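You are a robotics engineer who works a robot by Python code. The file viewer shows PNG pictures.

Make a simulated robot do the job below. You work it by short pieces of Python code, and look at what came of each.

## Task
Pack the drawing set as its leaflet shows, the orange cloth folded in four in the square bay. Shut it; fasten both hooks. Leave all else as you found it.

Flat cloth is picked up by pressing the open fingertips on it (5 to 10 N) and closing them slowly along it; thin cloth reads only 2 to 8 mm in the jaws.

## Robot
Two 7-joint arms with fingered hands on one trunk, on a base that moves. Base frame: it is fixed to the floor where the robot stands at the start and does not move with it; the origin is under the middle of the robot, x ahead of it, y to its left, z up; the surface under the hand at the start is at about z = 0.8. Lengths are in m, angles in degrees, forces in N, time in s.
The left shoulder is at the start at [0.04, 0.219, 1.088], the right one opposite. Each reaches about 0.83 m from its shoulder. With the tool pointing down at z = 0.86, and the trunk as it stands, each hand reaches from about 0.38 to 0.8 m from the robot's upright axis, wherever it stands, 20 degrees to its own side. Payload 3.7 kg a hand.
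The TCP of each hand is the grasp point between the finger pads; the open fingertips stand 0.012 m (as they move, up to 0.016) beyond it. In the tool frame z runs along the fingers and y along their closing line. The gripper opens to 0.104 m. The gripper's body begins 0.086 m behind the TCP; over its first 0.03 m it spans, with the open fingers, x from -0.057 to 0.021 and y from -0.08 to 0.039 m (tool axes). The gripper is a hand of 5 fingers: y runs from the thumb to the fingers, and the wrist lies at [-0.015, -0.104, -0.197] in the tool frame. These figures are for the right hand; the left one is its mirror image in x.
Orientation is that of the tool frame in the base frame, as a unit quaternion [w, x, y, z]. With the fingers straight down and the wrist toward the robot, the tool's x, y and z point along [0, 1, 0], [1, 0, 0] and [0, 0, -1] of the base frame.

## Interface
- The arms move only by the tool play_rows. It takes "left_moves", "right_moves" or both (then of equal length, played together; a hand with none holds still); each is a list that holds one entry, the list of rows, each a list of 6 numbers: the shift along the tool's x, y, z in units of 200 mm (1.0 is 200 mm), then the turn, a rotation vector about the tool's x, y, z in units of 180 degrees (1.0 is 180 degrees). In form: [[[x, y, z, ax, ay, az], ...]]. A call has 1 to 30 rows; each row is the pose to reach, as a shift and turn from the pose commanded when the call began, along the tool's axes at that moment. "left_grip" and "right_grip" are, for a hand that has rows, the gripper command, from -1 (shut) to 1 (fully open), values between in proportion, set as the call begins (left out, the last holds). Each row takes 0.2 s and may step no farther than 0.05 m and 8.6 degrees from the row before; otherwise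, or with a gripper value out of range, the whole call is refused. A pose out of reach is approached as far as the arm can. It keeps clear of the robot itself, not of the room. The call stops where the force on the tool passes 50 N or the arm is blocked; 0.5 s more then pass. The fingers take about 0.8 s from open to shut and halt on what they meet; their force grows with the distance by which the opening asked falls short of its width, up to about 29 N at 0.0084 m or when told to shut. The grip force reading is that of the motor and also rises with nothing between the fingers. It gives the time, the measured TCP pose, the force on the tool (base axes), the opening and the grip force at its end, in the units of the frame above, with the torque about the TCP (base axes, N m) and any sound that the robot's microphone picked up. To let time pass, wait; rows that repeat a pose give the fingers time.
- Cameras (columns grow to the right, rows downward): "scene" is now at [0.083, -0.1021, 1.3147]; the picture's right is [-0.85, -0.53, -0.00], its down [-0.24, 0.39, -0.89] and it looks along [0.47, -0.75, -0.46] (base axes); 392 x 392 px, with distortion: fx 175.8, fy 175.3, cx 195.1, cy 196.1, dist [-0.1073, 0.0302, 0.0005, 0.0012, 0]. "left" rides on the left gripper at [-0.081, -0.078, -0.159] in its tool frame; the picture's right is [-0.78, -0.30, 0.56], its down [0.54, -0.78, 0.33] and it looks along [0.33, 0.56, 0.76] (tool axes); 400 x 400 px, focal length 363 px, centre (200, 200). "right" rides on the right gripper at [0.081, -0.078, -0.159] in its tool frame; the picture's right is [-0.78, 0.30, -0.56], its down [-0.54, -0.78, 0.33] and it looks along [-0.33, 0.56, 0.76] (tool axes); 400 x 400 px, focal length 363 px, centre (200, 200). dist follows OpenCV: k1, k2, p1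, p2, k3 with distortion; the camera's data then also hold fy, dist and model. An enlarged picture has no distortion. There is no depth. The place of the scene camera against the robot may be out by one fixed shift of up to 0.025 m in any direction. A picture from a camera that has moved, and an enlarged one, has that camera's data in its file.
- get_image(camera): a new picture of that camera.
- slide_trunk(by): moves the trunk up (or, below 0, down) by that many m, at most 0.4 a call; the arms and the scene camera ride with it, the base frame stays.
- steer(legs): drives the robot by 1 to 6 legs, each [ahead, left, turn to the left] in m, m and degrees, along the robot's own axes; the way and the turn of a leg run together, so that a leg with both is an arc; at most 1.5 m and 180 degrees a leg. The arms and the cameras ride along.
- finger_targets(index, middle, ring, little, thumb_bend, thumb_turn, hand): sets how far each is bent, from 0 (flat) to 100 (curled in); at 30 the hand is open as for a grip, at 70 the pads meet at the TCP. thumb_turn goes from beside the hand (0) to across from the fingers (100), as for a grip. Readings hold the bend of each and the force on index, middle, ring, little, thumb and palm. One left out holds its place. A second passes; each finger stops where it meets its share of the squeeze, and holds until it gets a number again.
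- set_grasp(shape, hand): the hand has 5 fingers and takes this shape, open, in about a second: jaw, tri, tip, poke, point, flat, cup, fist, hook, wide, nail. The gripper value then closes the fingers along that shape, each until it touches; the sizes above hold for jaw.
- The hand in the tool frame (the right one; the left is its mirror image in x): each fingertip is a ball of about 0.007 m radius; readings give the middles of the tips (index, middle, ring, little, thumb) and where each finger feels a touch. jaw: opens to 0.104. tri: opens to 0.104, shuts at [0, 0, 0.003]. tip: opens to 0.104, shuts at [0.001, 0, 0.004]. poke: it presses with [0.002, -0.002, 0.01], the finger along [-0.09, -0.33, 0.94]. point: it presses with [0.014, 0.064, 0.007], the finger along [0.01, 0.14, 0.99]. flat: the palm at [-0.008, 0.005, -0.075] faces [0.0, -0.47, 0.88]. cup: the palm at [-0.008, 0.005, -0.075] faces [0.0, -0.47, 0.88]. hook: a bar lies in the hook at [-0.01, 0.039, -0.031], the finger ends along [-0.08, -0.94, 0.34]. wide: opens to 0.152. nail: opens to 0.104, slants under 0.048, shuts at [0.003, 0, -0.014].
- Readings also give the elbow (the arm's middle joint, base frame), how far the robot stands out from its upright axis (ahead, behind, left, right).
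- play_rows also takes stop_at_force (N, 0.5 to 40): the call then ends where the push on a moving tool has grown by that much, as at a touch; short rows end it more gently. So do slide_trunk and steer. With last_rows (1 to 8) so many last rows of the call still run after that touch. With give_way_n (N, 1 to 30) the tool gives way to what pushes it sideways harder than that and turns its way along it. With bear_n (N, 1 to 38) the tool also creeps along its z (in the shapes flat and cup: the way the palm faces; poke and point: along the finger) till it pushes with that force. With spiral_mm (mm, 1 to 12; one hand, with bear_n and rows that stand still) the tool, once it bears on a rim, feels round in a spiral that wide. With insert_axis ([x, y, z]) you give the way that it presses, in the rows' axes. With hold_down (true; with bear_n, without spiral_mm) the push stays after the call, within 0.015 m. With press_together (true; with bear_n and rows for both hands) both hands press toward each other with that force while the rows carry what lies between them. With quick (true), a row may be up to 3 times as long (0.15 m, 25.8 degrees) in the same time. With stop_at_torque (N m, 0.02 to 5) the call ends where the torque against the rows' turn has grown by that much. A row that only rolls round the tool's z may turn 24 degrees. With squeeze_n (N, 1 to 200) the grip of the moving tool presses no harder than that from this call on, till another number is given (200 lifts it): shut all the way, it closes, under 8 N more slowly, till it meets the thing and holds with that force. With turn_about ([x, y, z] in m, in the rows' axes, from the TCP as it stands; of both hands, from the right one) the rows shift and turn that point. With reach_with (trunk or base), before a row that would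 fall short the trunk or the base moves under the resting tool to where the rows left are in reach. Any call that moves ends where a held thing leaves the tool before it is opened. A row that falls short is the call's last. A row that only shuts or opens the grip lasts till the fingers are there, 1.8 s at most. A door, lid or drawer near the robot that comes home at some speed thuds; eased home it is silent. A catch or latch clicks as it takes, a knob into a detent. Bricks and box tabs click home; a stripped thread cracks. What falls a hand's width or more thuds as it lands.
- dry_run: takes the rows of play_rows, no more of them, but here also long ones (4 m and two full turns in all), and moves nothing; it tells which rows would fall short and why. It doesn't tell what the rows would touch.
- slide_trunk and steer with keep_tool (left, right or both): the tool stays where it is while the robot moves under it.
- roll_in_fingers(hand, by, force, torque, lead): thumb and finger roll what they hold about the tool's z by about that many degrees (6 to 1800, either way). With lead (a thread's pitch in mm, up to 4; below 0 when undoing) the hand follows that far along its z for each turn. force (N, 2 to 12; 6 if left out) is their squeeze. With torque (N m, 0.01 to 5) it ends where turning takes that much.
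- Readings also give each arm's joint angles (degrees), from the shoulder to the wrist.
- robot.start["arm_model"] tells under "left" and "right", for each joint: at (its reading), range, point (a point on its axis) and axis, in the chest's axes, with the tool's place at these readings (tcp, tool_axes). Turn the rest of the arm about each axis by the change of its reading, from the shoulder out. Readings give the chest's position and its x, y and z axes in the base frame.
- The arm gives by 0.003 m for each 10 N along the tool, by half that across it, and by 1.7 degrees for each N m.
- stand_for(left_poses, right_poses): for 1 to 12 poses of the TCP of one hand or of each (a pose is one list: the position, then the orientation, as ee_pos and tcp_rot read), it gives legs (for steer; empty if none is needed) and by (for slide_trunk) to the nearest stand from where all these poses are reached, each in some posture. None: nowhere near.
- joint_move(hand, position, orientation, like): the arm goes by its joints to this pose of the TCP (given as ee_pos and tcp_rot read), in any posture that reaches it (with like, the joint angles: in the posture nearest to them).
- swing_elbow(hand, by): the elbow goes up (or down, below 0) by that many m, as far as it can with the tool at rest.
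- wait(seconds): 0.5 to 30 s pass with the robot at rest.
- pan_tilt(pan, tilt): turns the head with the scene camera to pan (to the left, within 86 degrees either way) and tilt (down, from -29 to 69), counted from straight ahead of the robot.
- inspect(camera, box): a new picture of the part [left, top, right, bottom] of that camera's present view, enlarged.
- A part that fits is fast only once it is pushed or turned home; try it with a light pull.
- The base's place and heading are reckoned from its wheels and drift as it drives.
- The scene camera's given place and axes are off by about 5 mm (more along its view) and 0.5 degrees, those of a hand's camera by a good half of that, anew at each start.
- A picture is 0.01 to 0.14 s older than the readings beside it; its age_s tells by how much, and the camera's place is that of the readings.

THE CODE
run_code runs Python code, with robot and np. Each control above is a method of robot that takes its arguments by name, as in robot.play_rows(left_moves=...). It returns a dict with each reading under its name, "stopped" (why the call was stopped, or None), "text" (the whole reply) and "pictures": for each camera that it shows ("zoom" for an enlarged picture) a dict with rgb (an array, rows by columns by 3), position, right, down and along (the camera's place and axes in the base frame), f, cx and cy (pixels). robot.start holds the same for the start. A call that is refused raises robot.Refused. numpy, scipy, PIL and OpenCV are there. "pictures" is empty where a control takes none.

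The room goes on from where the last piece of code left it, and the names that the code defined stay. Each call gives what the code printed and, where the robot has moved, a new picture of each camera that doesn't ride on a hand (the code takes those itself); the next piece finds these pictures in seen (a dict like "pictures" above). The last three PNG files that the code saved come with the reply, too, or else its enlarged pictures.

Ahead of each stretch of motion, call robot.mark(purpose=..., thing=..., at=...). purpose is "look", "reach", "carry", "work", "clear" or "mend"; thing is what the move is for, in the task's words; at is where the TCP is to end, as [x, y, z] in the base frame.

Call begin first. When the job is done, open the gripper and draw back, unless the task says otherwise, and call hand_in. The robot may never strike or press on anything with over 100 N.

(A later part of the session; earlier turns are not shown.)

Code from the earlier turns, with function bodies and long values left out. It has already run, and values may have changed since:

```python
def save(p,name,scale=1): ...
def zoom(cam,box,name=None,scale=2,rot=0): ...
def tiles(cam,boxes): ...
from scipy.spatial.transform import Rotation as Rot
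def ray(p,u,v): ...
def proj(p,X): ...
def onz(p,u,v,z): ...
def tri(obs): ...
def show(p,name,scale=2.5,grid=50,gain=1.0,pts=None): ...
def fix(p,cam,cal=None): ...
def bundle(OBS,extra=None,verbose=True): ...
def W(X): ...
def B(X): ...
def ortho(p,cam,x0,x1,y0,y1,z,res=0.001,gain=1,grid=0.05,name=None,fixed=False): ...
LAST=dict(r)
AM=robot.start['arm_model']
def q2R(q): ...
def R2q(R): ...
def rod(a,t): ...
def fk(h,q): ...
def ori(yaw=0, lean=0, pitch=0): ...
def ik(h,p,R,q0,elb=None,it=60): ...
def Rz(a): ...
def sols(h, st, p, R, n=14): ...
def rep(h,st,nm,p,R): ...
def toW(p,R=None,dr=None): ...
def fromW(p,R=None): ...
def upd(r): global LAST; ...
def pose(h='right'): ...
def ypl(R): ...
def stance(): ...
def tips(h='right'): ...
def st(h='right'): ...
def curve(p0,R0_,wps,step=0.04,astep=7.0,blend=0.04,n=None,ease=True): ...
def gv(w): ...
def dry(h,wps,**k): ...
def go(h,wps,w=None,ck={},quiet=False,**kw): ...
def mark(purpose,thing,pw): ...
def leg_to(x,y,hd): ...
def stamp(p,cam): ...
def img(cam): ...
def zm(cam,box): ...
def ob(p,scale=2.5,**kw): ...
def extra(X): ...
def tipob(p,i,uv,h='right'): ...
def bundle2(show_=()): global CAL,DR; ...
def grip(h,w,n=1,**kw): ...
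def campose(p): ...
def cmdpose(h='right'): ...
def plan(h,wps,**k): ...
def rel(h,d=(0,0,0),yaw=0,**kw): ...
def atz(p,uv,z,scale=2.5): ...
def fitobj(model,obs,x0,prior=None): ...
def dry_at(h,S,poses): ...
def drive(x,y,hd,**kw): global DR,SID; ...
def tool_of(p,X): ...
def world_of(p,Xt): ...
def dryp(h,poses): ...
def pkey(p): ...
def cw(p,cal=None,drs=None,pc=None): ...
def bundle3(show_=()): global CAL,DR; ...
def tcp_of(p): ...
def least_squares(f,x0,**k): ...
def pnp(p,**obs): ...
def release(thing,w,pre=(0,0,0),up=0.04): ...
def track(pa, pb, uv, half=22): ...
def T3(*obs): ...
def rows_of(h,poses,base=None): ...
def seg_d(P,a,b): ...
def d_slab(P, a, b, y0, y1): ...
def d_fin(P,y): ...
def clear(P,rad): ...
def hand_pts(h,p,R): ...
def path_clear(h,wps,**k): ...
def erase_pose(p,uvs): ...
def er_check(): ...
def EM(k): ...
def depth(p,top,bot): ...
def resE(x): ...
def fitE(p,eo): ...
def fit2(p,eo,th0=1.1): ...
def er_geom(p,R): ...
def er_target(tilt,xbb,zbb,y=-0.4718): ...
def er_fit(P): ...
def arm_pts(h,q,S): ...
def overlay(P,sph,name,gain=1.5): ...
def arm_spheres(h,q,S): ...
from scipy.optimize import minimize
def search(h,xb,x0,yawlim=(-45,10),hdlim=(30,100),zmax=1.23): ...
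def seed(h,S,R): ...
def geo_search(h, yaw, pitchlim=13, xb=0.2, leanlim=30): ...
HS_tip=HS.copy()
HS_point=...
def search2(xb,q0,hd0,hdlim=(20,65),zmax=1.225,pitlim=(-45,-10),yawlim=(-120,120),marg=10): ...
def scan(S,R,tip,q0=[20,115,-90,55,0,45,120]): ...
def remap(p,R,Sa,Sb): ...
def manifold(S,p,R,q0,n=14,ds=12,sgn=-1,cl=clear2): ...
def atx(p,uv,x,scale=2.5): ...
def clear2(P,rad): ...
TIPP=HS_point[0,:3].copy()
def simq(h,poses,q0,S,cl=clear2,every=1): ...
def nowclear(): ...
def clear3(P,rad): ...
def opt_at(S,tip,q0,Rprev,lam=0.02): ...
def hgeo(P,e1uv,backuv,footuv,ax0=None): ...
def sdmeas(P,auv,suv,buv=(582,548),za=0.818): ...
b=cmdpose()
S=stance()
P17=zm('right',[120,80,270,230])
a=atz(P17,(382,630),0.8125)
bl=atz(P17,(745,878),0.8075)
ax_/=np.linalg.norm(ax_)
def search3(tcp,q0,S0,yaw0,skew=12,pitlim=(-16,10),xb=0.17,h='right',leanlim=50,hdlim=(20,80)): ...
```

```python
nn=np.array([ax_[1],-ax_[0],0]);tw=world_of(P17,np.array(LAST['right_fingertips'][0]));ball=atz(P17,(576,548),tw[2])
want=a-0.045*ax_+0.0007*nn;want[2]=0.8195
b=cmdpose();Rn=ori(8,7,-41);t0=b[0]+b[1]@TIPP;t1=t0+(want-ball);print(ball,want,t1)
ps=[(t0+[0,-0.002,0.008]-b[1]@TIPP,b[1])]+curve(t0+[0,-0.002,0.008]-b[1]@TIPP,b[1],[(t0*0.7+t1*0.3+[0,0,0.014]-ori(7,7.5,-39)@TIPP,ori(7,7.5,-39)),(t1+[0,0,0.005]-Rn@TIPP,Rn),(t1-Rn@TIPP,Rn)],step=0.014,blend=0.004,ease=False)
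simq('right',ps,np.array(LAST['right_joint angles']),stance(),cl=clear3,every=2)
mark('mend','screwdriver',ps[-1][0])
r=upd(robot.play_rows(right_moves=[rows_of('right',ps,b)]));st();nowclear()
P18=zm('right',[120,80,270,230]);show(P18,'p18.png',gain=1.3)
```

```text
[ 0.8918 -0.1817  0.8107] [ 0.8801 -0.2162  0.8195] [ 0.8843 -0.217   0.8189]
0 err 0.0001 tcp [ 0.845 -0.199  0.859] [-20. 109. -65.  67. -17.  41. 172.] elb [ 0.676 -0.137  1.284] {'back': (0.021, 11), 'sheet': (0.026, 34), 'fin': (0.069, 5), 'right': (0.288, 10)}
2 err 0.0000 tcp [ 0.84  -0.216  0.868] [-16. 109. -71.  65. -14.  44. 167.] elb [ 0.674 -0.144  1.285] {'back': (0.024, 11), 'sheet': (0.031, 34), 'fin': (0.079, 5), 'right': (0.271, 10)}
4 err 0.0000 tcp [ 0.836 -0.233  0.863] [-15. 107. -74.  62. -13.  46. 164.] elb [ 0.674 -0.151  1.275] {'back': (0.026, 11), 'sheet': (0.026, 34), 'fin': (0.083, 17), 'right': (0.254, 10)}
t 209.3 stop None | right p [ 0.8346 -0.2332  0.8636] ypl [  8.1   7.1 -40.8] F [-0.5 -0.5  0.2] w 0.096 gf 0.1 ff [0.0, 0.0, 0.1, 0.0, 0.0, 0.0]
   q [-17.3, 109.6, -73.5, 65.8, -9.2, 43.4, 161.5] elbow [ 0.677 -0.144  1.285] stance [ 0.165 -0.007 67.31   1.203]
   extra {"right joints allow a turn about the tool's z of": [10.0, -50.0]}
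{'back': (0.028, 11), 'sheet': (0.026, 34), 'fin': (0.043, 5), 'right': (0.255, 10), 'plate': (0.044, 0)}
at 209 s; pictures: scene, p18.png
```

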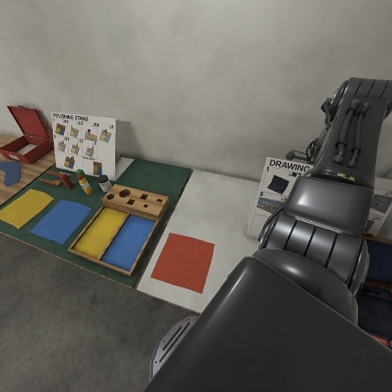

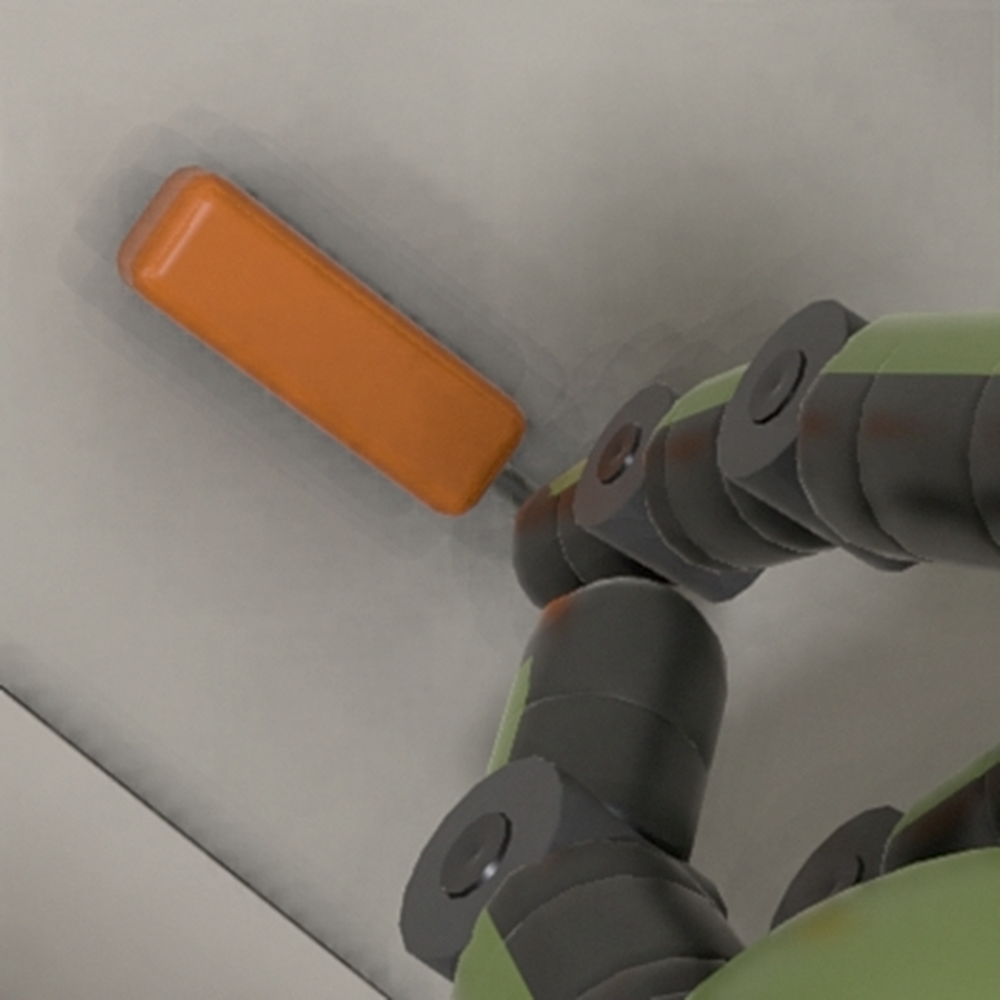

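```python
sdmeas(P18,(176,236),(490,470),(577,548),za=0.8125)
Z=zm('right',[175,130,235,190]);show(Z,'z.png',gain=1.6)
print('blade at stub',atz(P18,(512,487),0.807),atz(P18,(505,468),0.807),atz(P18,(494,484),0.807))
```

```text
end [ 0.8743 -0.1738  0.8125] shoulder [ 0.8795 -0.2103  0.8118] L 0.0369 yaw 8.1 ball [ 0.8795 -0.219   0.8194] beyond 0.0086 across -0.0012
blade at stub [ 0.8802 -0.215   0.807 ] [ 0.881  -0.2131  0.807 ] [ 0.8792 -0.2134  0.807 ]
at 209 s; pictures: z.png
```

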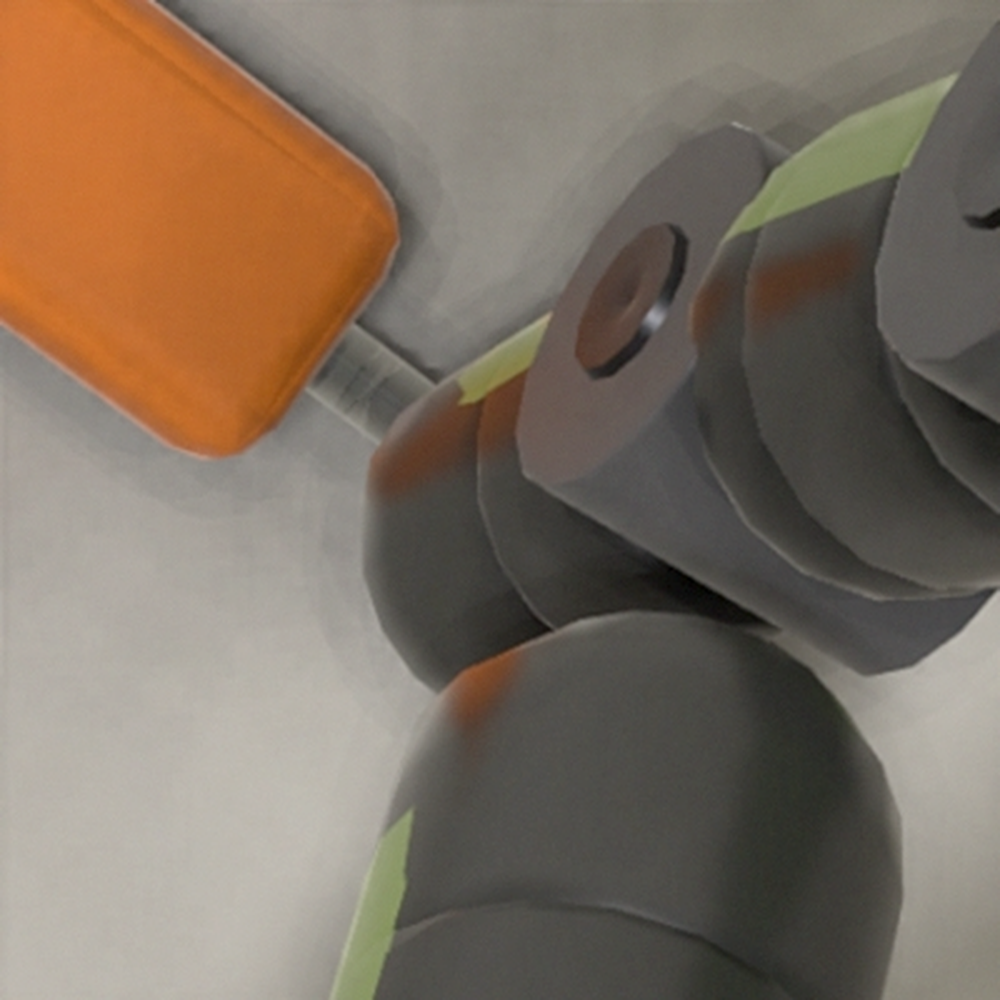

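```python
b=cmdpose();dn=(b[1].T@np.array([0,0,-1.])).tolist()
d0=nn*0.0009+ax_*0.001
mark('mend','screwdriver',b[0]+d0+[0,0,-0.008])
r=upd(robot.play_rows(right_moves=[rows_of('right',[(b[0]+d0+[0,0,-0.004],b[1]),(b[0]+d0+[0,0,-0.0065],b[1])],b)]))
r=upd(robot.play_rows(right_moves=[[[0]*6]*4],bear_n=4,insert_axis=dn,hold_down=True));st();print(tips('right')[0]);nowclear()
P19=zm('right',[120,80,270,230]);show(P19,'p19.png',gain=1.3)
```

```text
t 211.6 stop None | right p [ 0.8361 -0.2322  0.8539] ypl [  8.    7.1 -40.5] F [ 0.2 -1.4  2.6] w 0.0957 gf 0.1 ff [2.6, 0.0, 0.1, 0.1, 0.0, 0.0]
   q [-18.3, 108.2, -72.0, 64.7, -10.1, 42.9, 162.3] elbow [ 0.68  -0.15   1.279] stance [ 0.165 -0.007 67.31   1.203]
   extra {'left_mean force': [0.02, -0.16, -0.4], 'right_mean force': [-0.11, -0.9, 2.26], 'right_still pressing with': 4, 'right_touch': [[0.0164, 0.0637, 0.0044], None, None, None, None], "right joints allow a turn about the tool's z of": [10.0, -40.0]}
[ 0.881  -0.217   0.8123]
{'back': (0.027, 11), 'sheet': (0.02, 34), 'fin': (0.042, 6), 'right': (0.256, 10), 'plate': (0.044, 0)}
at 212 s; pictures: scene, p19.png
```

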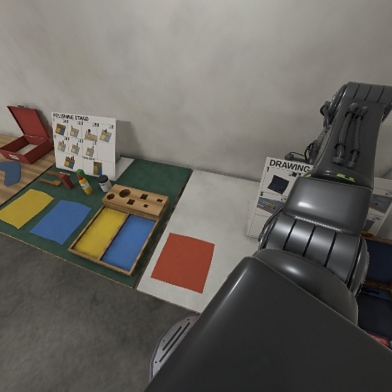

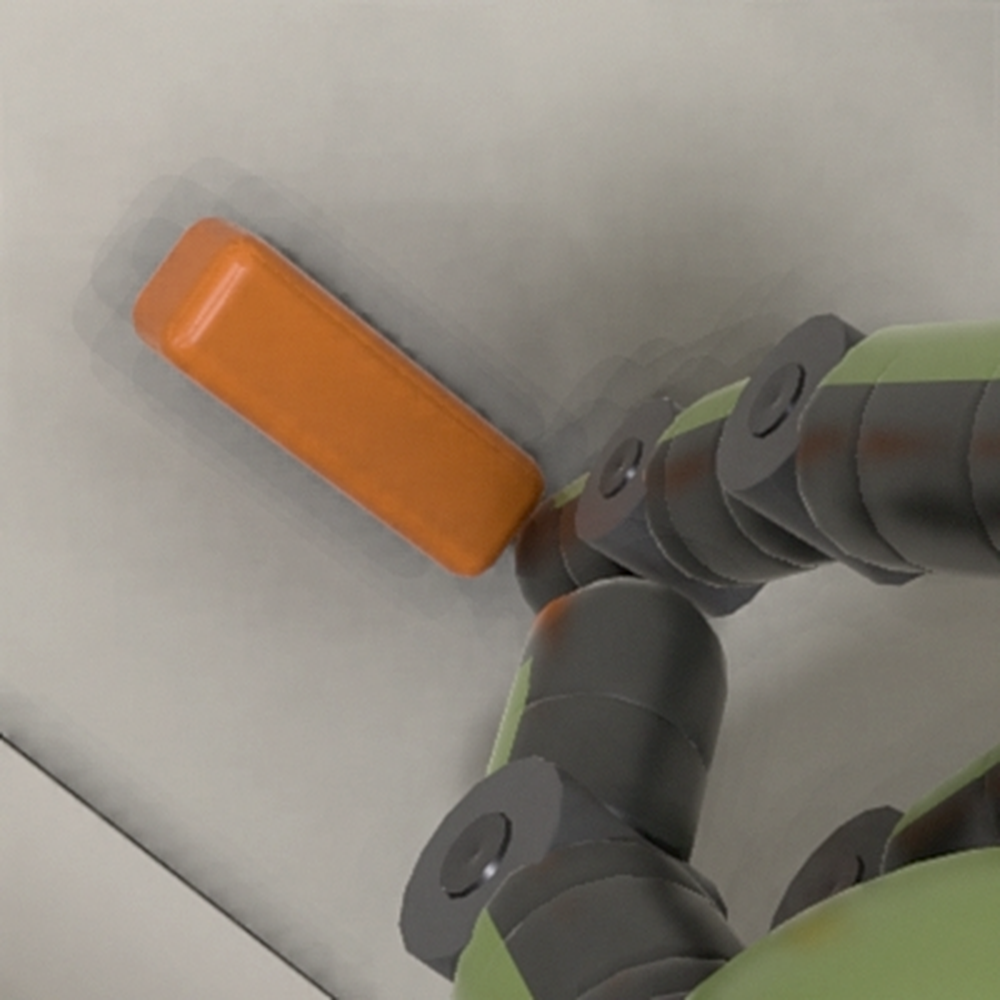

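```python
sdmeas(P19,(207,293),(508,532),(578,558))
def push_poses(L,dirdeg,R1,stp=0.009):
    b=cmdpose();t0=b[0]+b[1]@TIPP;u=np.array([-np.sin(np.radians(dirdeg)),np.cos(np.radians(dirdeg)),0])
    n=int(round(L/stp))+1;v=np.ones(n);v[0]=0.4;v[-1]=0.6;s=np.cumsum(v)/v.sum();rv=Rot.from_matrix(b[1].T@R1).as_rotvec()
    ps=[]
    for f in s:
        R=b[1]@Rot.from_rotvec(rv*f).as_matrix();ps.append((t0+u*L*f-R@TIPP,R))
    return b,ps
b,ps=push_poses(0.08,7,ori(9,5,-43));dn=(b[1].T@np.array([0,0,-1.])).tolist()
simq('right',ps,np.array(LAST['right_joint angles']),stance(),cl=clear3,every=4)
if dryp('right',ps) is not False:
    mark('carry','screwdriver',ps[-1][0])
    r=upd(robot.play_rows(right_moves=[rows_of('right',ps,b)],bear_n=3.5,insert_axis=dn,hold_down=True));st();nowclear();print(tips('right')[0])
    P20=zm('right',[120,80,270,230]);show(P20,'p20.png',gain=1.3)
```

```text
end [ 0.8732 -0.1725  0.818 ] shoulder [ 0.8772 -0.2093  0.8118] L 0.0370 yaw 6.1 ball [ 0.88   -0.216   0.8122] beyond 0.0070 across 0.0021
0 err 0.0000 tcp [ 0.836 -0.229  0.854] [-19. 106. -70.  62. -11.  45. 163.] elb [ 0.677 -0.146  1.27 ] {'back': (0.026, 11), 'sheet': (0.021, 34), 'fin': (0.08, 17), 'right': (0.259, 10)}
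4 err 0.0001 tcp [ 0.832 -0.195  0.855] [-22. 108. -63.  65. -15.  45. 168.] elb [ 0.678 -0.137  1.277] {'back': (0.027, 16), 'sheet': (0.022, 34), 'fin': (0.056, 5), 'right': (0.293, 10)}
8 err 0.0001 tcp [ 0.829 -0.16   0.856] [-28. 110. -56.  67. -16.  45. 172.] elb [ 0.681 -0.123  1.281] {'back': (0.027, 16), 'sheet': (0.023, 34), 'fin': (0.038, 5), 'right': (0.327, 10)}
9 err 0.0001 tcp [ 0.828 -0.155  0.856] [-30. 110. -54.  68. -16.  45. 172.] elb [ 0.682 -0.119  1.282] {'back': (0.027, 16), 'sheet': (0.024, 34), 'fin': (0.036, 5), 'right': (0.332, 10)}
every row is in reach
t 214.1 stop None | right p [ 0.8287 -0.154   0.8561] ypl [  8.8   5.1 -42.8] F [-0.2 -0.8  1.4] w 0.0 gf 0.0 ff [2.8, 0.1, 0.0, 0.0, 0.0, 0.1]
   q [-26.3, 111.6, -56.5, 70.2, -17.4, 44.0, 173.5] elbow [ 0.684 -0.12   1.29 ] stance [ 0.165 -0.007 67.31   1.202]
   extra {'right_still pressing with': 3.5, 'right_touch': [[0.0182, 0.0648, 0.0024], None, None, None, None], "right joints allow a turn about the tool's z of": [0.0, -60.0]}
{'back': (0.029, 16), 'sheet': (0.024, 34), 'fin': (0.036, 5), 'right': (0.333, 10), 'plate': (0.034, 0)}
[ 0.8736 -0.136   0.8124]
at 214 s; pictures: scene, p20.png
```

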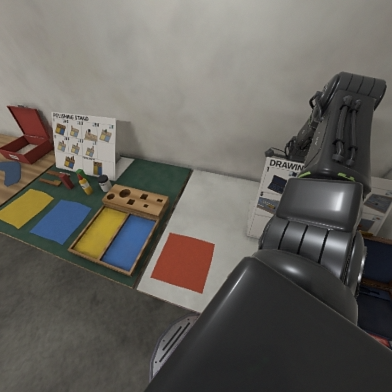

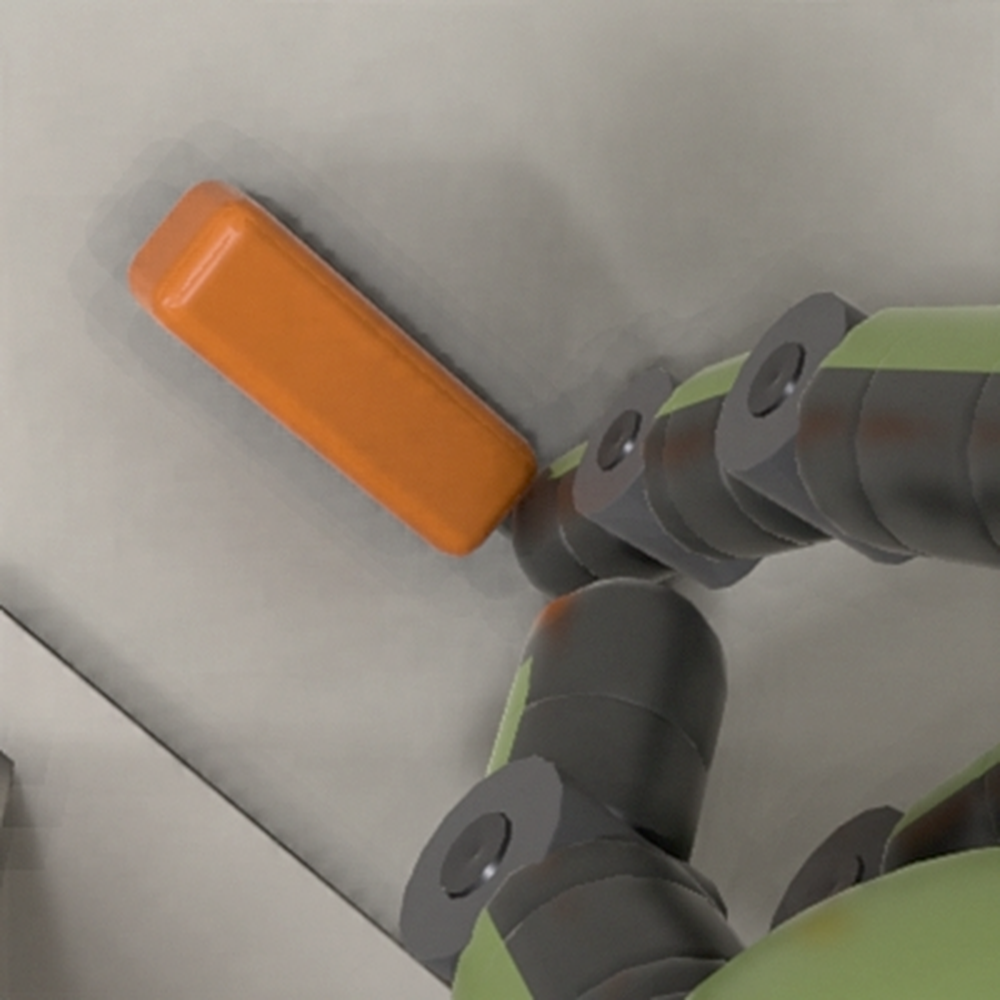

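```python
sdmeas(P20,(199,262),(500,513),(577,537))
for R1 in (ori(12,0,-44),ori(16,0,-44)):
    b,ps=push_poses(0.10,5,R1,stp=0.011)
    simq('right',ps,np.array(LAST['right_joint angles']),stance(),cl=clear3,every=3);dryp('right',ps)
```

```text
end [ 0.8645 -0.0929  0.818 ] shoulder [ 0.868  -0.1296  0.8118] L 0.0369 yaw 5.3 ball [ 0.8715 -0.1368  0.8115] beyond 0.0075 across 0.0029
0 err 0.0001 tcp [ 0.828 -0.151  0.855] [-30. 111. -54.  68. -16.  45. 172.] elb [ 0.682 -0.118  1.282] {'back': (0.027, 16), 'sheet': (0.023, 34), 'fin': (0.036, 5), 'right': (0.336, 10)}
3 err 0.0001 tcp [ 0.826 -0.12   0.855] [-36. 113. -48.  69. -13.  45. 172.] elb [ 0.684 -0.101  1.284] {'back': (0.027, 16), 'sheet': (0.024, 34), 'fin': (0.04, 7), 'right': (0.367, 16)}
6 err 0.0001 tcp [ 0.824 -0.088  0.855] [-41. 115. -42.  70. -10.  45. 172.] elb [ 0.686 -0.085  1.285] {'back': (0.026, 16), 'sheet': (0.024, 34), 'fin': (0.048, 7), 'right': (0.386, 25)}
9 err 0.0001 tcp [ 0.822 -0.061  0.855] [-45. 116. -38.  70.  -8.  46. 172.] elb [ 0.687 -0.071  1.285] {'back': (0.026, 16), 'sheet': (0.024, 34), 'fin': (0.063, 7), 'right': (0.4, 25)}
every row is in reach
0 err 0.0001 tcp [ 0.828 -0.151  0.855] [-30. 111. -54.  68. -16.  45. 172.] elb [ 0.682 -0.118  1.282] {'back': (0.027, 16), 'sheet': (0.023, 34), 'fin': (0.036, 5), 'right': (0.336, 10)}
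3 err 0.0001 tcp [ 0.827 -0.121  0.855] [-34. 112. -48.  69. -15.  45. 172.] elb [ 0.684 -0.105  1.283] {'back': (0.026, 16), 'sheet': (0.024, 34), 'fin': (0.039, 6), 'right': (0.366, 25)}
6 err 0.0001 tcp [ 0.825 -0.091  0.855] [-39. 113. -42.  69. -15.  46. 172.] elb [ 0.685 -0.093  1.283] {'back': (0.025, 16), 'sheet': (0.024, 34), 'fin': (0.048, 7), 'right': (0.378, 25)}
9 err 0.0001 tcp [ 0.824 -0.064  0.855] [-43. 115. -36.  69. -14.  47. 172.] elb [ 0.687 -0.081  1.282] {'back': (0.024, 16), 'sheet': (0.025, 34), 'fin': (0.063, 7), 'right': (0.39, 25)}
every row is in reach
at 214 s; pictures: scene
```

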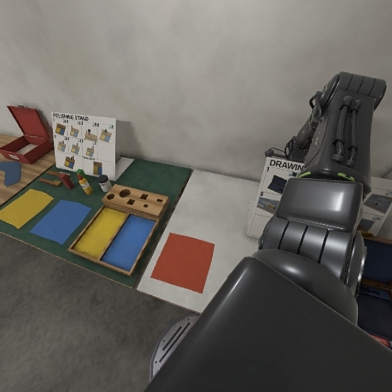

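```python
b,ps=push_poses(0.11,8,ori(12,0,-45.5),stp=0.011);dn=(b[1].T@np.array([0,0,-1.])).tolist()
simq('right',ps,np.array(LAST['right_joint angles']),stance(),cl=clear3,every=5);dryp('right',ps)
mark('carry','screwdriver',ps[-1][0])
r=upd(robot.play_rows(right_moves=[rows_of('right',ps,b)],bear_n=3.5,insert_axis=dn,hold_down=True));st();nowclear();print(tips('right')[0])
P21=zm('right',[120,80,270,230]);show(P21,'p21.png',gain=1.3)
```

```text
0 err 0.0001 tcp [ 0.828 -0.151  0.855] [-30. 111. -54.  68. -15.  45. 172.] elb [ 0.682 -0.117  1.282] {'back': (0.027, 16), 'sheet': (0.023, 34), 'fin': (0.035, 5), 'right': (0.336, 10)}
5 err 0.0001 tcp [ 0.822 -0.099  0.856] [-40. 114. -44.  70. -10.  46. 172.] elb [ 0.686 -0.088  1.285] {'back': (0.026, 16), 'sheet': (0.024, 34), 'fin': (0.043, 7), 'right': (0.383, 25)}
10 err 0.0001 tcp [ 0.817 -0.052  0.856] [-48. 118. -36.  70.  -6.  47. 172.] elb [ 0.687 -0.06   1.285] {'back': (0.026, 16), 'sheet': (0.024, 34), 'fin': (0.069, 7), 'right': (0.411, 25)}
every row is in reach
t 216.8 stop None | right p [ 0.817  -0.0515  0.8556] ypl [ 11.7   0.  -45.9] F [-0.3  0.2  0.8] w 0.0 gf 0.0 ff [0.0, 0.1, 0.0, 0.1, 0.0, 0.0]
   q [-45.3, 118.3, -37.1, 71.7, -7.8, 46.6, 173.6] elbow [ 0.691 -0.063  1.289] stance [ 0.165 -0.007 67.31   1.202]
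   extra {'right_still pressing with': 3.5, "right joints allow a turn about the tool's z of": [10.0, -40.0]}
{'back': (0.026, 16), 'sheet': (0.024, 34), 'fin': (0.025, 5), 'right': (0.407, 25), 'plate': (0.018, 0)}
[ 0.8568 -0.0279  0.8103]
at 217 s; pictures: scene, p21.png
```

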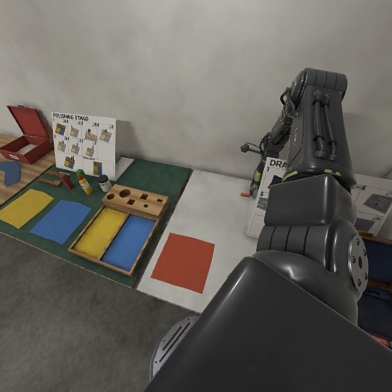

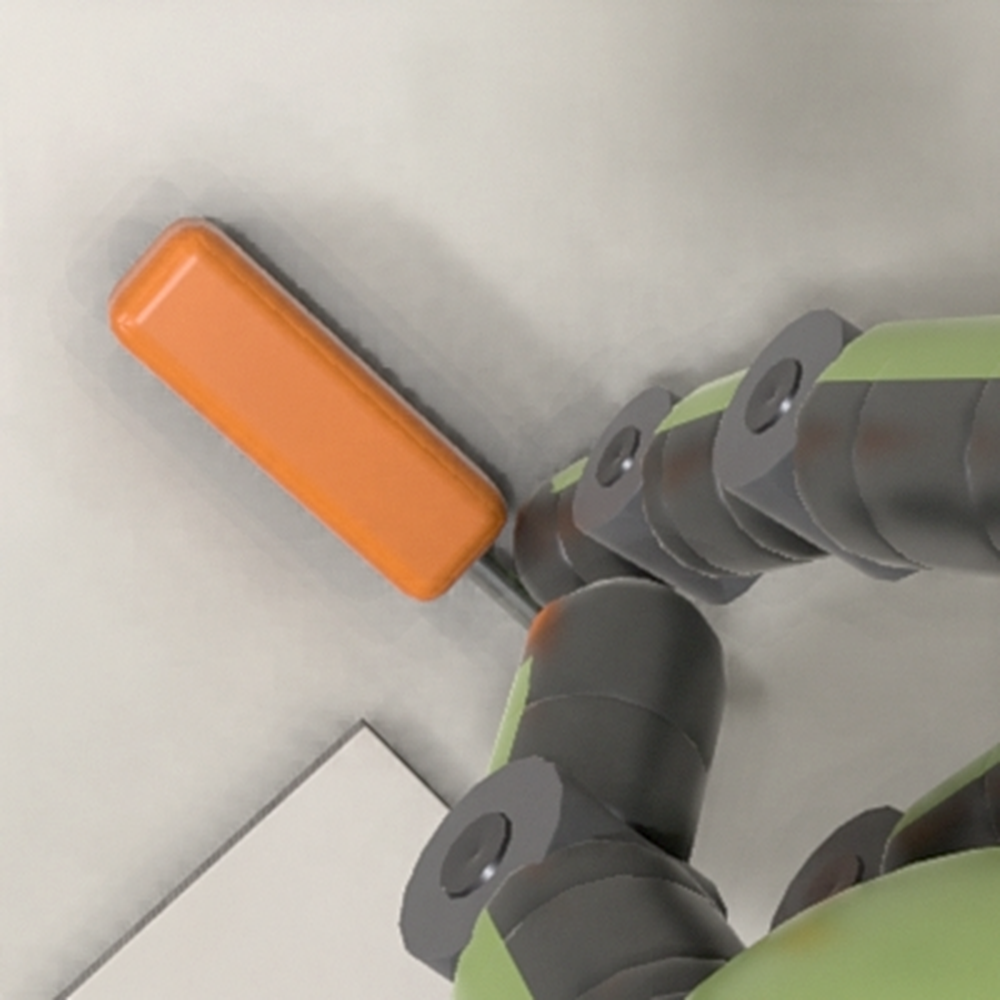

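```python
a=atz(P21,(152,283),0.8125);s_=atz(P21,(470,561),0.8118);hc=(a+s_)/2;ax_=(a-s_)*[1,1,0];ax_/=np.linalg.norm(ax_);ysd=np.degrees(np.arctan2(-ax_[0],ax_[1]));print(hc,ysd,'plate corner',atz(P21,(364,721),0.8026))
b=cmdpose();print(b[0])
Rg=ori(ysd,18,5);pg=hc-0.002*ax_;pg[2]=0.814
wps=[(b[0]+[0.003,0.015,0.03],None),(np.array([0.83,0.06,0.89]),ori(12,12,-38)),(np.array([0.84,0.05,0.88]),ori(10,20,-8)),(pg+[0,0.005,0.045],Rg)]
ps=curve(*b,wps);print(len(ps))
simq('right',ps,np.array(LAST['right_joint angles']),stance(),cl=clear3,every=1)
dry('right',wps+[(pg,Rg)])
```

```text
[ 0.844  -0.0023  0.8121] 6.645958812713779 plate corner [ 0.8276 -0.029   0.8026]
[ 0.8167 -0.0516  0.8557]
11
0 err 0.0001 tcp [ 0.819 -0.041  0.874] [-47. 121. -38.  71.  -3.  49. 172.] elb [ 0.684 -0.049  1.297] {'back': (0.024, 16), 'sheet': (0.036, 34), 'fin': (0.082, 7), 'right': (0.416, 19)}
1 err 0.0001 tcp [ 0.823 -0.009  0.886] [-53. 130. -38.  73.   5.  47. 172.] elb [0.674 0.002 1.309] {'back': (0.03, 16), 'sheet': (0.048, 15), 'fin': (0.108, 10), 'right': (0.416, 19)}
2 err 0.0001 tcp [0.827 0.029 0.889] [-61. 141. -40.  74.  16.  45. 172.] elb [0.656 0.064 1.307] {'back': (0.035, 11), 'sheet': (0.067, 15), 'fin': (0.14, 10), 'right': (0.416, 19)}
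3 err 0.0141 tcp [0.829 0.04  0.884] [-65. 147. -42.  76.  22.  41. 172.] elb [0.642 0.096 1.301] {'back': (0.038, 11), 'sheet': (0.076, 15), 'fin': (0.15, 10), 'right': (0.416, 19)}
4 err 0.0424 tcp [0.826 0.022 0.871] [-64. 147. -42.  82.  22.  32. 172.] elb [0.642 0.094 1.306] {'back': (0.048, 11), 'sheet': (0.053, 16), 'fin': (0.129, 10), 'right': (0.416, 19)}
5 err 0.0638 tcp [0.82  0.004 0.859] [-62. 147. -42.  89.  23.  21. 172.] elb [0.641 0.092 1.311] {'back': (0.061, 11), 'sheet': (0.027, 16), 'fin': (0.107, 10), 'right': (0.416, 19)}
6 err 0.0851 tcp [ 0.814 -0.012  0.847] [-62. 147. -42.  96.  25.  10. 172.] elb [0.64  0.092 1.312] {'back': (0.074, 2), 'sheet': (0.009, 16), 'fin': (0.085, 10), 'right': (0.416, 19)}
7 err 0.0928 tcp [ 0.812 -0.02   0.84 ] [-62. 147. -40. 101.  34.  -1. 166.] elb [0.64  0.092 1.312] {'back': (0.078, 2), 'sheet': (0.006, 15), 'fin': (0.073, 10), 'right': (0.416, 19)}
8 err 0.0008 tcp [0.841 0.029 0.871] [-55. 147. -34. 105.  45. -20. 145.] elb [0.633 0.08  1.34 ] {'back': (0.053, 0), 'sheet': (0.044, 15), 'fin': (0.13, 15), 'right': (0.416, 19)}
9 err 0.0000 tcp [0.843 0.01  0.863] [-51. 138. -31. 108.  35. -33. 148.] elb [0.655 0.035 1.335] {'back': (0.051, 0), 'sheet': (0.021, 15), 'fin': (0.105, 15), 'right': (0.416, 19)}
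10 err 0.0000 tcp [0.844 0.001 0.859] [-50. 135. -31. 110.  30. -38. 150.] elb [0.662 0.019 1.33 ] {'back': (0.051, 0), 'sheet': (0.009, 15), 'fin': (0.094, 15), 'right': (0.416, 19)}
12 rows: right hand would fall short: row 4, 5, 6, 7, 8, 9, 10 (row 4: joint 2, 7 at its end (1 is at the shoulder); short by 0.009 m and 2.0 degrees; another posture of the arm reaches the last pose; with reach_with the robot looks for a place from which the rows are in reach)
right fingertips at the last pose, as now bent (base frame): [[0.846, -0.303, 0.815], [0.772, -0.291, 0.871], [0.765, -0.303, 0.88], [0.762, -0.314, 0.888], [0.814, -0.284, 0.836]]
at 217 s; pictures: scene
```

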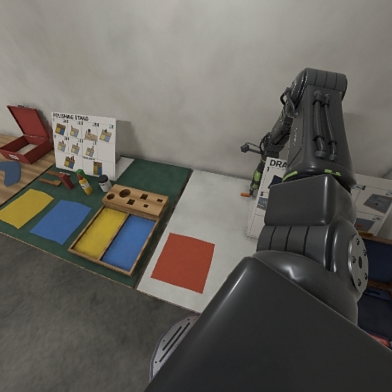

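```python
S0=stance();q0=np.array(LAST['right_joint angles'])
HS=HS_tip
for S in ([0.16,0.27,67.3,1.202],[0.15,0.33,60,1.202]):
  p0,R0_=remap(b[0]+[0,0,0.03],b[1],S0,S);print('start',p0)
  for Rg in (ori(ysd,28,5),):
    wps=[(pg+[-0.003,0.04,0.06],ori(ysd,26,-3)),(pg+[0,0.012,0.04],Rg),(pg,Rg)]
    ps=curve(p0,R0_,wps)
    simq('right',ps,q0,S,cl=clear3,every=2)
    print(dry_at('right',S,[(p0,R0_)]+ps))
HS=HS_point
```

```text
start [0.8116 0.2253 0.8856]
0 err 0.0001 tcp [0.814 0.211 0.885] [-39. 122. -45.  76.  -6.  44. 172.] elb [0.672 0.215 1.317] {'back': (0.041, 16), 'sheet': (0.209, 16), 'fin': (0.295, 10), 'right': (0.686, 25)}
2 err 0.0000 tcp [0.822 0.159 0.882] [-33. 126. -56.  88.  -7.  24. 170.] elb [0.661 0.214 1.341] {'back': (0.052, 11), 'sheet': (0.169, 16), 'fin': (0.251, 10), 'right': (0.653, 10)}
4 err 0.0000 tcp [0.83  0.108 0.878] [-32. 127. -64.  97.  -8.   3. 169.] elb [0.657 0.212 1.348] {'back': (0.063, 11), 'sheet': (0.13, 16), 'fin': (0.208, 10), 'right': (0.607, 10)}
6 err 0.0000 tcp [0.838 0.056 0.875] [-33. 124. -69. 102.  -9. -18. 169.] elb [0.662 0.205 1.338] {'back': (0.073, 2), 'sheet': (0.092, 15), 'fin': (0.163, 4), 'right': (0.562, 10)}
8 err 0.0000 tcp [0.844 0.011 0.849] [-34. 115. -72. 102. -11. -38. 167.] elb [0.674 0.173 1.297] {'back': (0.075, 2), 'sheet': (0.05, 15), 'fin': (0.116, 5), 'right': (0.522, 10)}
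10 err 0.0000 tcp [ 0.844 -0.004  0.814] [-35. 107. -70.  97. -11. -42. 164.] elb [0.678 0.149 1.262] {'back': (0.076, 2), 'sheet': (0.037, 16), 'fin': (0.1, 4), 'right': (0.507, 10)}
every row is in reach
start [0.7906 0.2029 0.8856]
0 err 0.0001 tcp [0.794 0.19  0.885] [-39. 122. -45.  75.  -7.  45. 172.] elb [0.651 0.21  1.315] {'back': (0.06, 16), 'sheet': (0.177, 16), 'fin': (0.263, 10), 'right': (0.667, 16)}
2 err 0.0000 tcp [0.808 0.145 0.882] [-34. 125. -54.  84.  -9.  26. 169.] elb [0.643 0.209 1.335] {'back': (0.067, 11), 'sheet': (0.15, 16), 'fin': (0.228, 10), 'right': (0.634, 10)}
4 err 0.0000 tcp [0.822 0.1   0.878] [-33. 125. -60.  91. -10.   7. 168.] elb [0.639 0.207 1.341] {'back': (0.071, 11), 'sheet': (0.122, 16), 'fin': (0.195, 10), 'right': (0.596, 10)}
6 err 0.0000 tcp [0.835 0.054 0.875] [-34. 123. -65.  96. -12. -14. 166.] elb [0.642 0.201 1.332] {'back': (0.075, 2), 'sheet': (0.09, 15), 'fin': (0.161, 4), 'right': (0.559, 10)}
8 err 0.0000 tcp [0.844 0.011 0.85 ] [-34. 114. -68.  95. -15. -33. 164.] elb [0.649 0.167 1.294] {'back': (0.075, 2), 'sheet': (0.05, 15), 'fin': (0.117, 5), 'right': (0.522, 10)}
10 err 0.0000 tcp [ 0.844 -0.004  0.814] [-35. 107. -65.  89. -15. -36. 161.] elb [0.649 0.143 1.259] {'back': (0.076, 2), 'sheet': (0.037, 16), 'fin': (0.1, 4), 'right': (0.507, 10)}
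every row is in reach
at 217 s; pictures: scene
```

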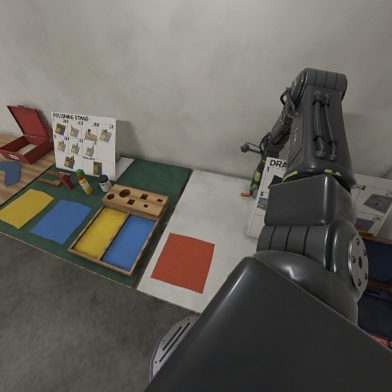

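```python
def arc_states(S0,S1,n=10):
    th=np.radians(S1[2]-S0[2]);d=np.array(S1[:2])-S0[:2];out=[]
    for f in np.linspace(0,1,n+1):
        if abs(th)<1e-4: xy=S0[:2]+d*f
        else:
            z=(d[0]+1j*d[1])*(np.exp(1j*th*f)-1)/(np.exp(1j*th)-1);xy=S0[:2]+[z.real,z.imag]
        out.append(np.r_[xy,S0[2]+np.degrees(th)*f,S0[3]])
    return out
b=cmdpose();S1=[0.15,0.30,55,1.202]
mark('reach','screwdriver',pg)
go('right',[(b[0]+[0.003,0.004,0.032],None)],ck=dict(step=0.025))
q0=np.array(LAST['right_joint angles']);m=[]
for S in arc_states(stance(),S1):
    P,r_,pp,_,_=arm_spheres('right',q0,S);m.append(min(v.min() for v in clear3(P,r_).values()))
print(np.round(m,3))
if min(m)>0.018:
    drive(*S1[:3])
    P22=img('right');show(P22,'p22.png',gain=1.1)
```

```text
t 218.0 stop None | right p [ 0.8197 -0.0477  0.8857] ypl [ 11.7   0.  -45.9] F [-0.6 -1.2 -0.3] w 0.096 gf 0.1 ff [0.0, 0.0, 0.0, 0.1, 0.0, 0.0]
   q [-45.2, 124.4, -43.3, 73.1, 2.6, 48.9, 167.5] elbow [ 0.682 -0.039  1.312] stance [ 0.165 -0.007 67.31   1.203]
   extra {"right joints allow a turn about the tool's z of": [20.0, -50.0]}
[0.028 0.033 0.033 0.033 0.037 0.044 0.053 0.059 0.062 0.065 0.068]
t 220.7 stop None | right p [0.7784 0.128  0.886 ] ypl [ -0.1   0.2 -45.9] F [-0.3 -0.6  0.2] w 0.096 gf 0.0 ff [0.1, 0.0, 0.0, 0.0, 0.1, 0.1]
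   q [-45.1, 124.5, -43.4, 73.3, 2.6, 48.9, 167.5] elbow [0.645 0.161 1.314] stance [ 0.148  0.305 55.01   1.202]
at 221 s; pictures: scene, p22.png
```

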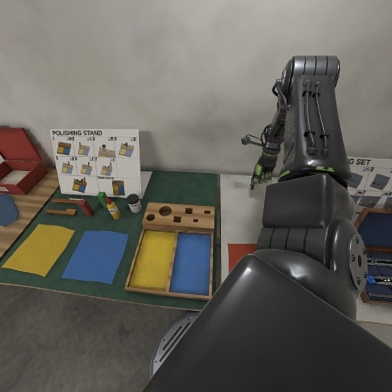

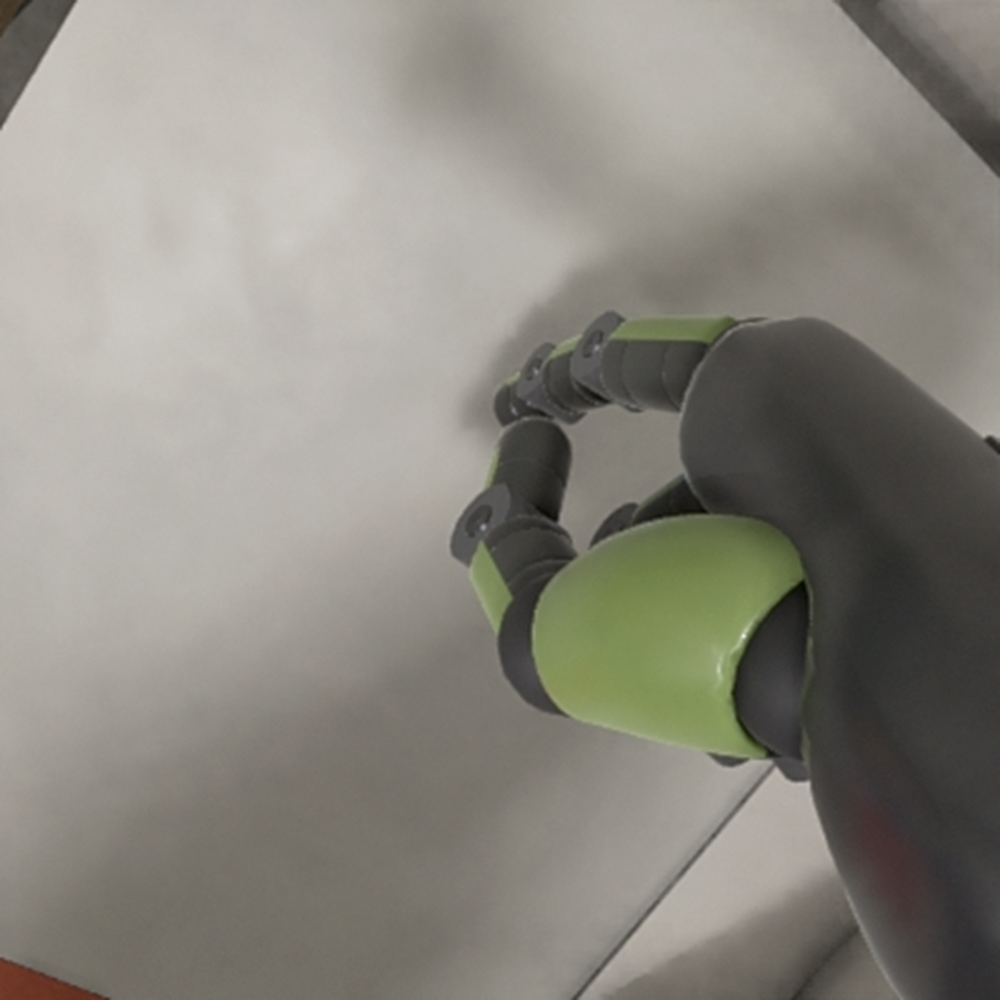

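```python
print('table left',atz(P22,(2,127),0.8002),'back',atz(P22,(915,88),0.8002),'plate left',atz(P22,(680,877),0.8026))
mark('reach','screwdriver',pg)
r=upd(robot.set_grasp(shape='tip',hand='right'));HS=HS_tip
Rg=ori(ysd,26,5)
wps=[(pg+[-0.008,0.035,0.055],ori(ysd,25,-5)),(pg+[0,0.008,0.032],Rg)]
simq('right',curve(*cmdpose(),wps),np.array(LAST['right_joint angles']),stance(),cl=clear3,every=3)
if dry('right',wps): go('right',wps,w=0.024)
P23=zm('right',[70,150,290,370]);show(P23,'p23.png',gain=1.1)
```

```text
table left [0.7965 0.2788 0.8002] back [0.9562 0.0941 0.8002] plate left [ 0.7116 -0.0298  0.8026]
0 err 0.0000 tcp [0.783 0.121 0.886] [-45. 125. -44.  74.   2.  45. 167.] elb [0.643 0.166 1.313] {'back': (0.072, 16), 'sheet': (0.104, 16), 'fin': (0.187, 10), 'right': (0.592, 16)}
3 err 0.0000 tcp [0.807 0.08  0.878] [-42. 129. -50.  87.  -0.  18. 164.] elb [0.634 0.176 1.336] {'back': (0.077, 11), 'sheet': (0.092, 16), 'fin': (0.166, 10), 'right': (0.57, 10)}
6 err 0.0000 tcp [0.831 0.039 0.87 ] [-44. 129. -52.  96.  -2. -12. 161.] elb [0.638 0.178 1.329] {'back': (0.079, 2), 'sheet': (0.074, 15), 'fin': (0.145, 10), 'right': (0.543, 10)}
9 err 0.0000 tcp [0.844 0.004 0.846] [-43. 118. -54.  96. -10. -34. 159.] elb [0.641 0.13  1.295] {'back': (0.076, 2), 'sheet': (0.037, 15), 'fin': (0.108, 5), 'right': (0.512, 10)}
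10 rows: every row is in reach
t 224.1 stop None | right p [0.844  0.0018 0.8461] ypl [ 6.8 25.9  4.8] F [ 0.4 -0.5  0. ] w 0.0223 gf 0.0 ff [0.1, 0.0, 0.1, 0.0, 0.0, 0.1]
   q [-27.9, 114.9, -60.4, 97.3, -5.8, -33.6, 146.8] elbow [0.629 0.093 1.303] stance [ 0.148  0.305 55.01   1.201]
   extra {"right joints allow a turn about the tool's z of": [170.0, -30.0]}
at 224 s; pictures: scene, p23.png
```

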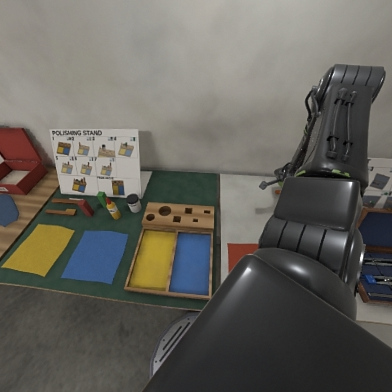

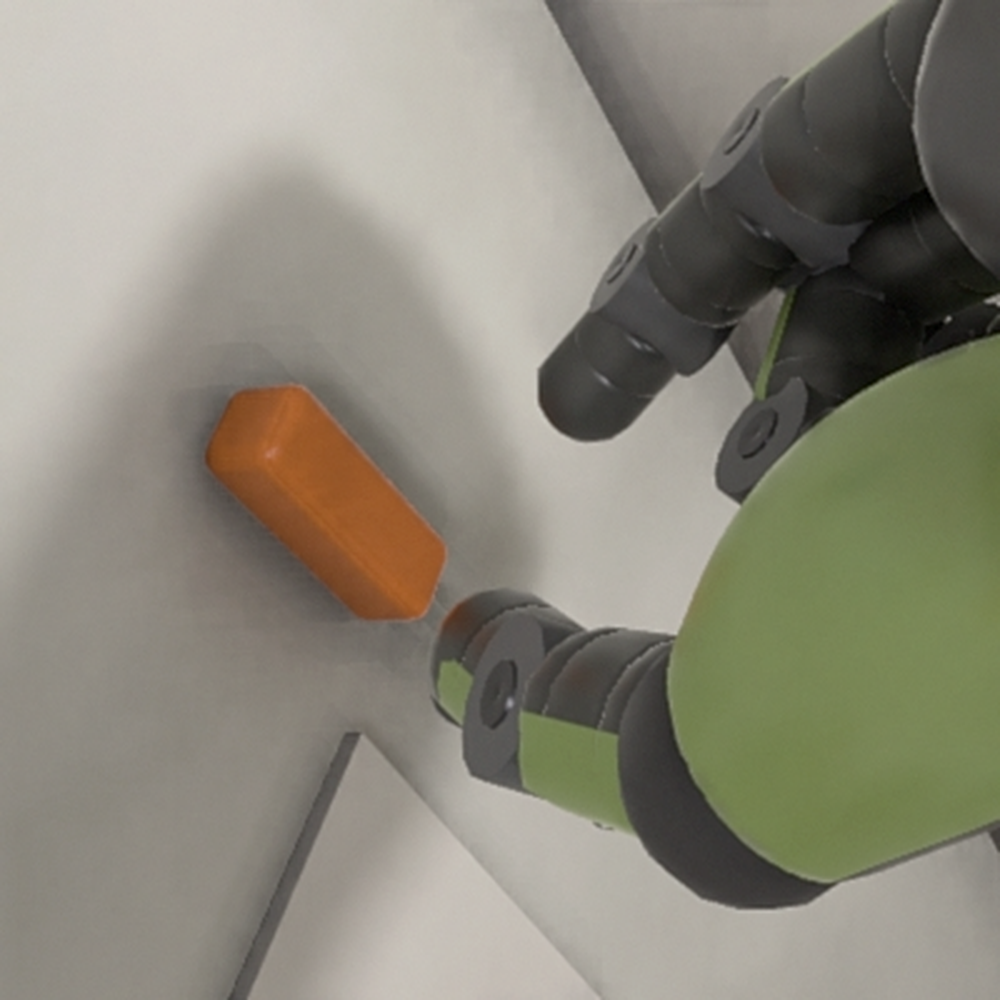

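```python
a=atz(P23,(284,419),0.8120);s_=atz(P23,(438,583),0.8118);hc2=(a+s_)/2;pc=atz(P23,(361,733),0.8026);u=(a-s_)
print(a,s_,hc2,np.linalg.norm(u),np.degrees(np.arctan2(-u[0],u[1])),'plate',pc,'rel',hc2-pc,'foot',atz(P23,(207,460),0.8015),atz(P23,(362,618),0.8012))
ft=np.array(LAST['right_fingertips']);print(tcp_of(P23)[0],pose()[0],cmdpose()[0],ft[[0,4]],world_of(P23,ft[0]),world_of(P23,ft[4]))
```

```text
[0.8436 0.0182 0.812 ] [ 0.8478 -0.0199  0.8118] [ 0.8457 -0.0009  0.8119] 0.03831915268786322 6.29447740582676 plate [ 0.8293 -0.0281  0.8026] rel [0.0164 0.0273 0.0093] foot [0.8387 0.017  0.8015] [ 0.8423 -0.0202  0.8012]
[0.843  0.0003 0.8448] [0.844  0.0018 0.8461] [0.8448 0.0039 0.8456] [[ 0.0003  0.0187  0.0044]
 [-0.0005 -0.0185  0.0029]] [0.862  0.0015 0.842 ] [ 0.8252 -0.0042  0.8411]
at 224 s; pictures: scene
```

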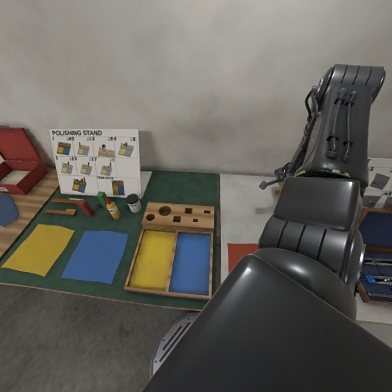

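```python
b=cmdpose();tgt=b[0]+[0.0026,-0.0012,-0.0315]
mark('reach','screwdriver',tgt)
go('right',[(tgt,ori(6.3,26,5))],ck=dict(step=0.015))
P24=zm('right',[70,150,290,370]);show(P24,'p24.png',gain=1.2)
ft=np.array(LAST['right_fingertips']);print(tcp_of(P24)[0],world_of(P24,ft[0]),world_of(P24,ft[4]))
P,r_,pp,_,pts=arm_spheres('right',np.array(LAST['right_joint angles']),stance());print({k:round(float(v.min()),3) for k,v in clear3(P,r_).items()})
```

```text
t 225.3 stop None | right p [0.8453 0.0036 0.8137] ypl [ 6.7 25.8  4.7] F [-0.4  0.   1.1] w 0.0233 gf 0.0 ff [0.0, 0.0, 0.0, 0.0, 0.1, 0.1]
   q [-30.3, 109.0, -55.6, 93.1, -3.5, -34.5, 141.6] elbow [0.628 0.083 1.272] stance [ 0.148  0.305 55.01   1.201]
   extra {"right joints allow a turn about the tool's z of": [170.0, -30.0]}
[0.846  0.0015 0.8147] [0.8649 0.0027 0.812 ] [ 0.8263 -0.0027  0.8111]
{'back': 0.078, 'sheet': 0.039, 'fin': 0.108, 'right': 0.511}
at 225 s; pictures: scene, p24.png
```

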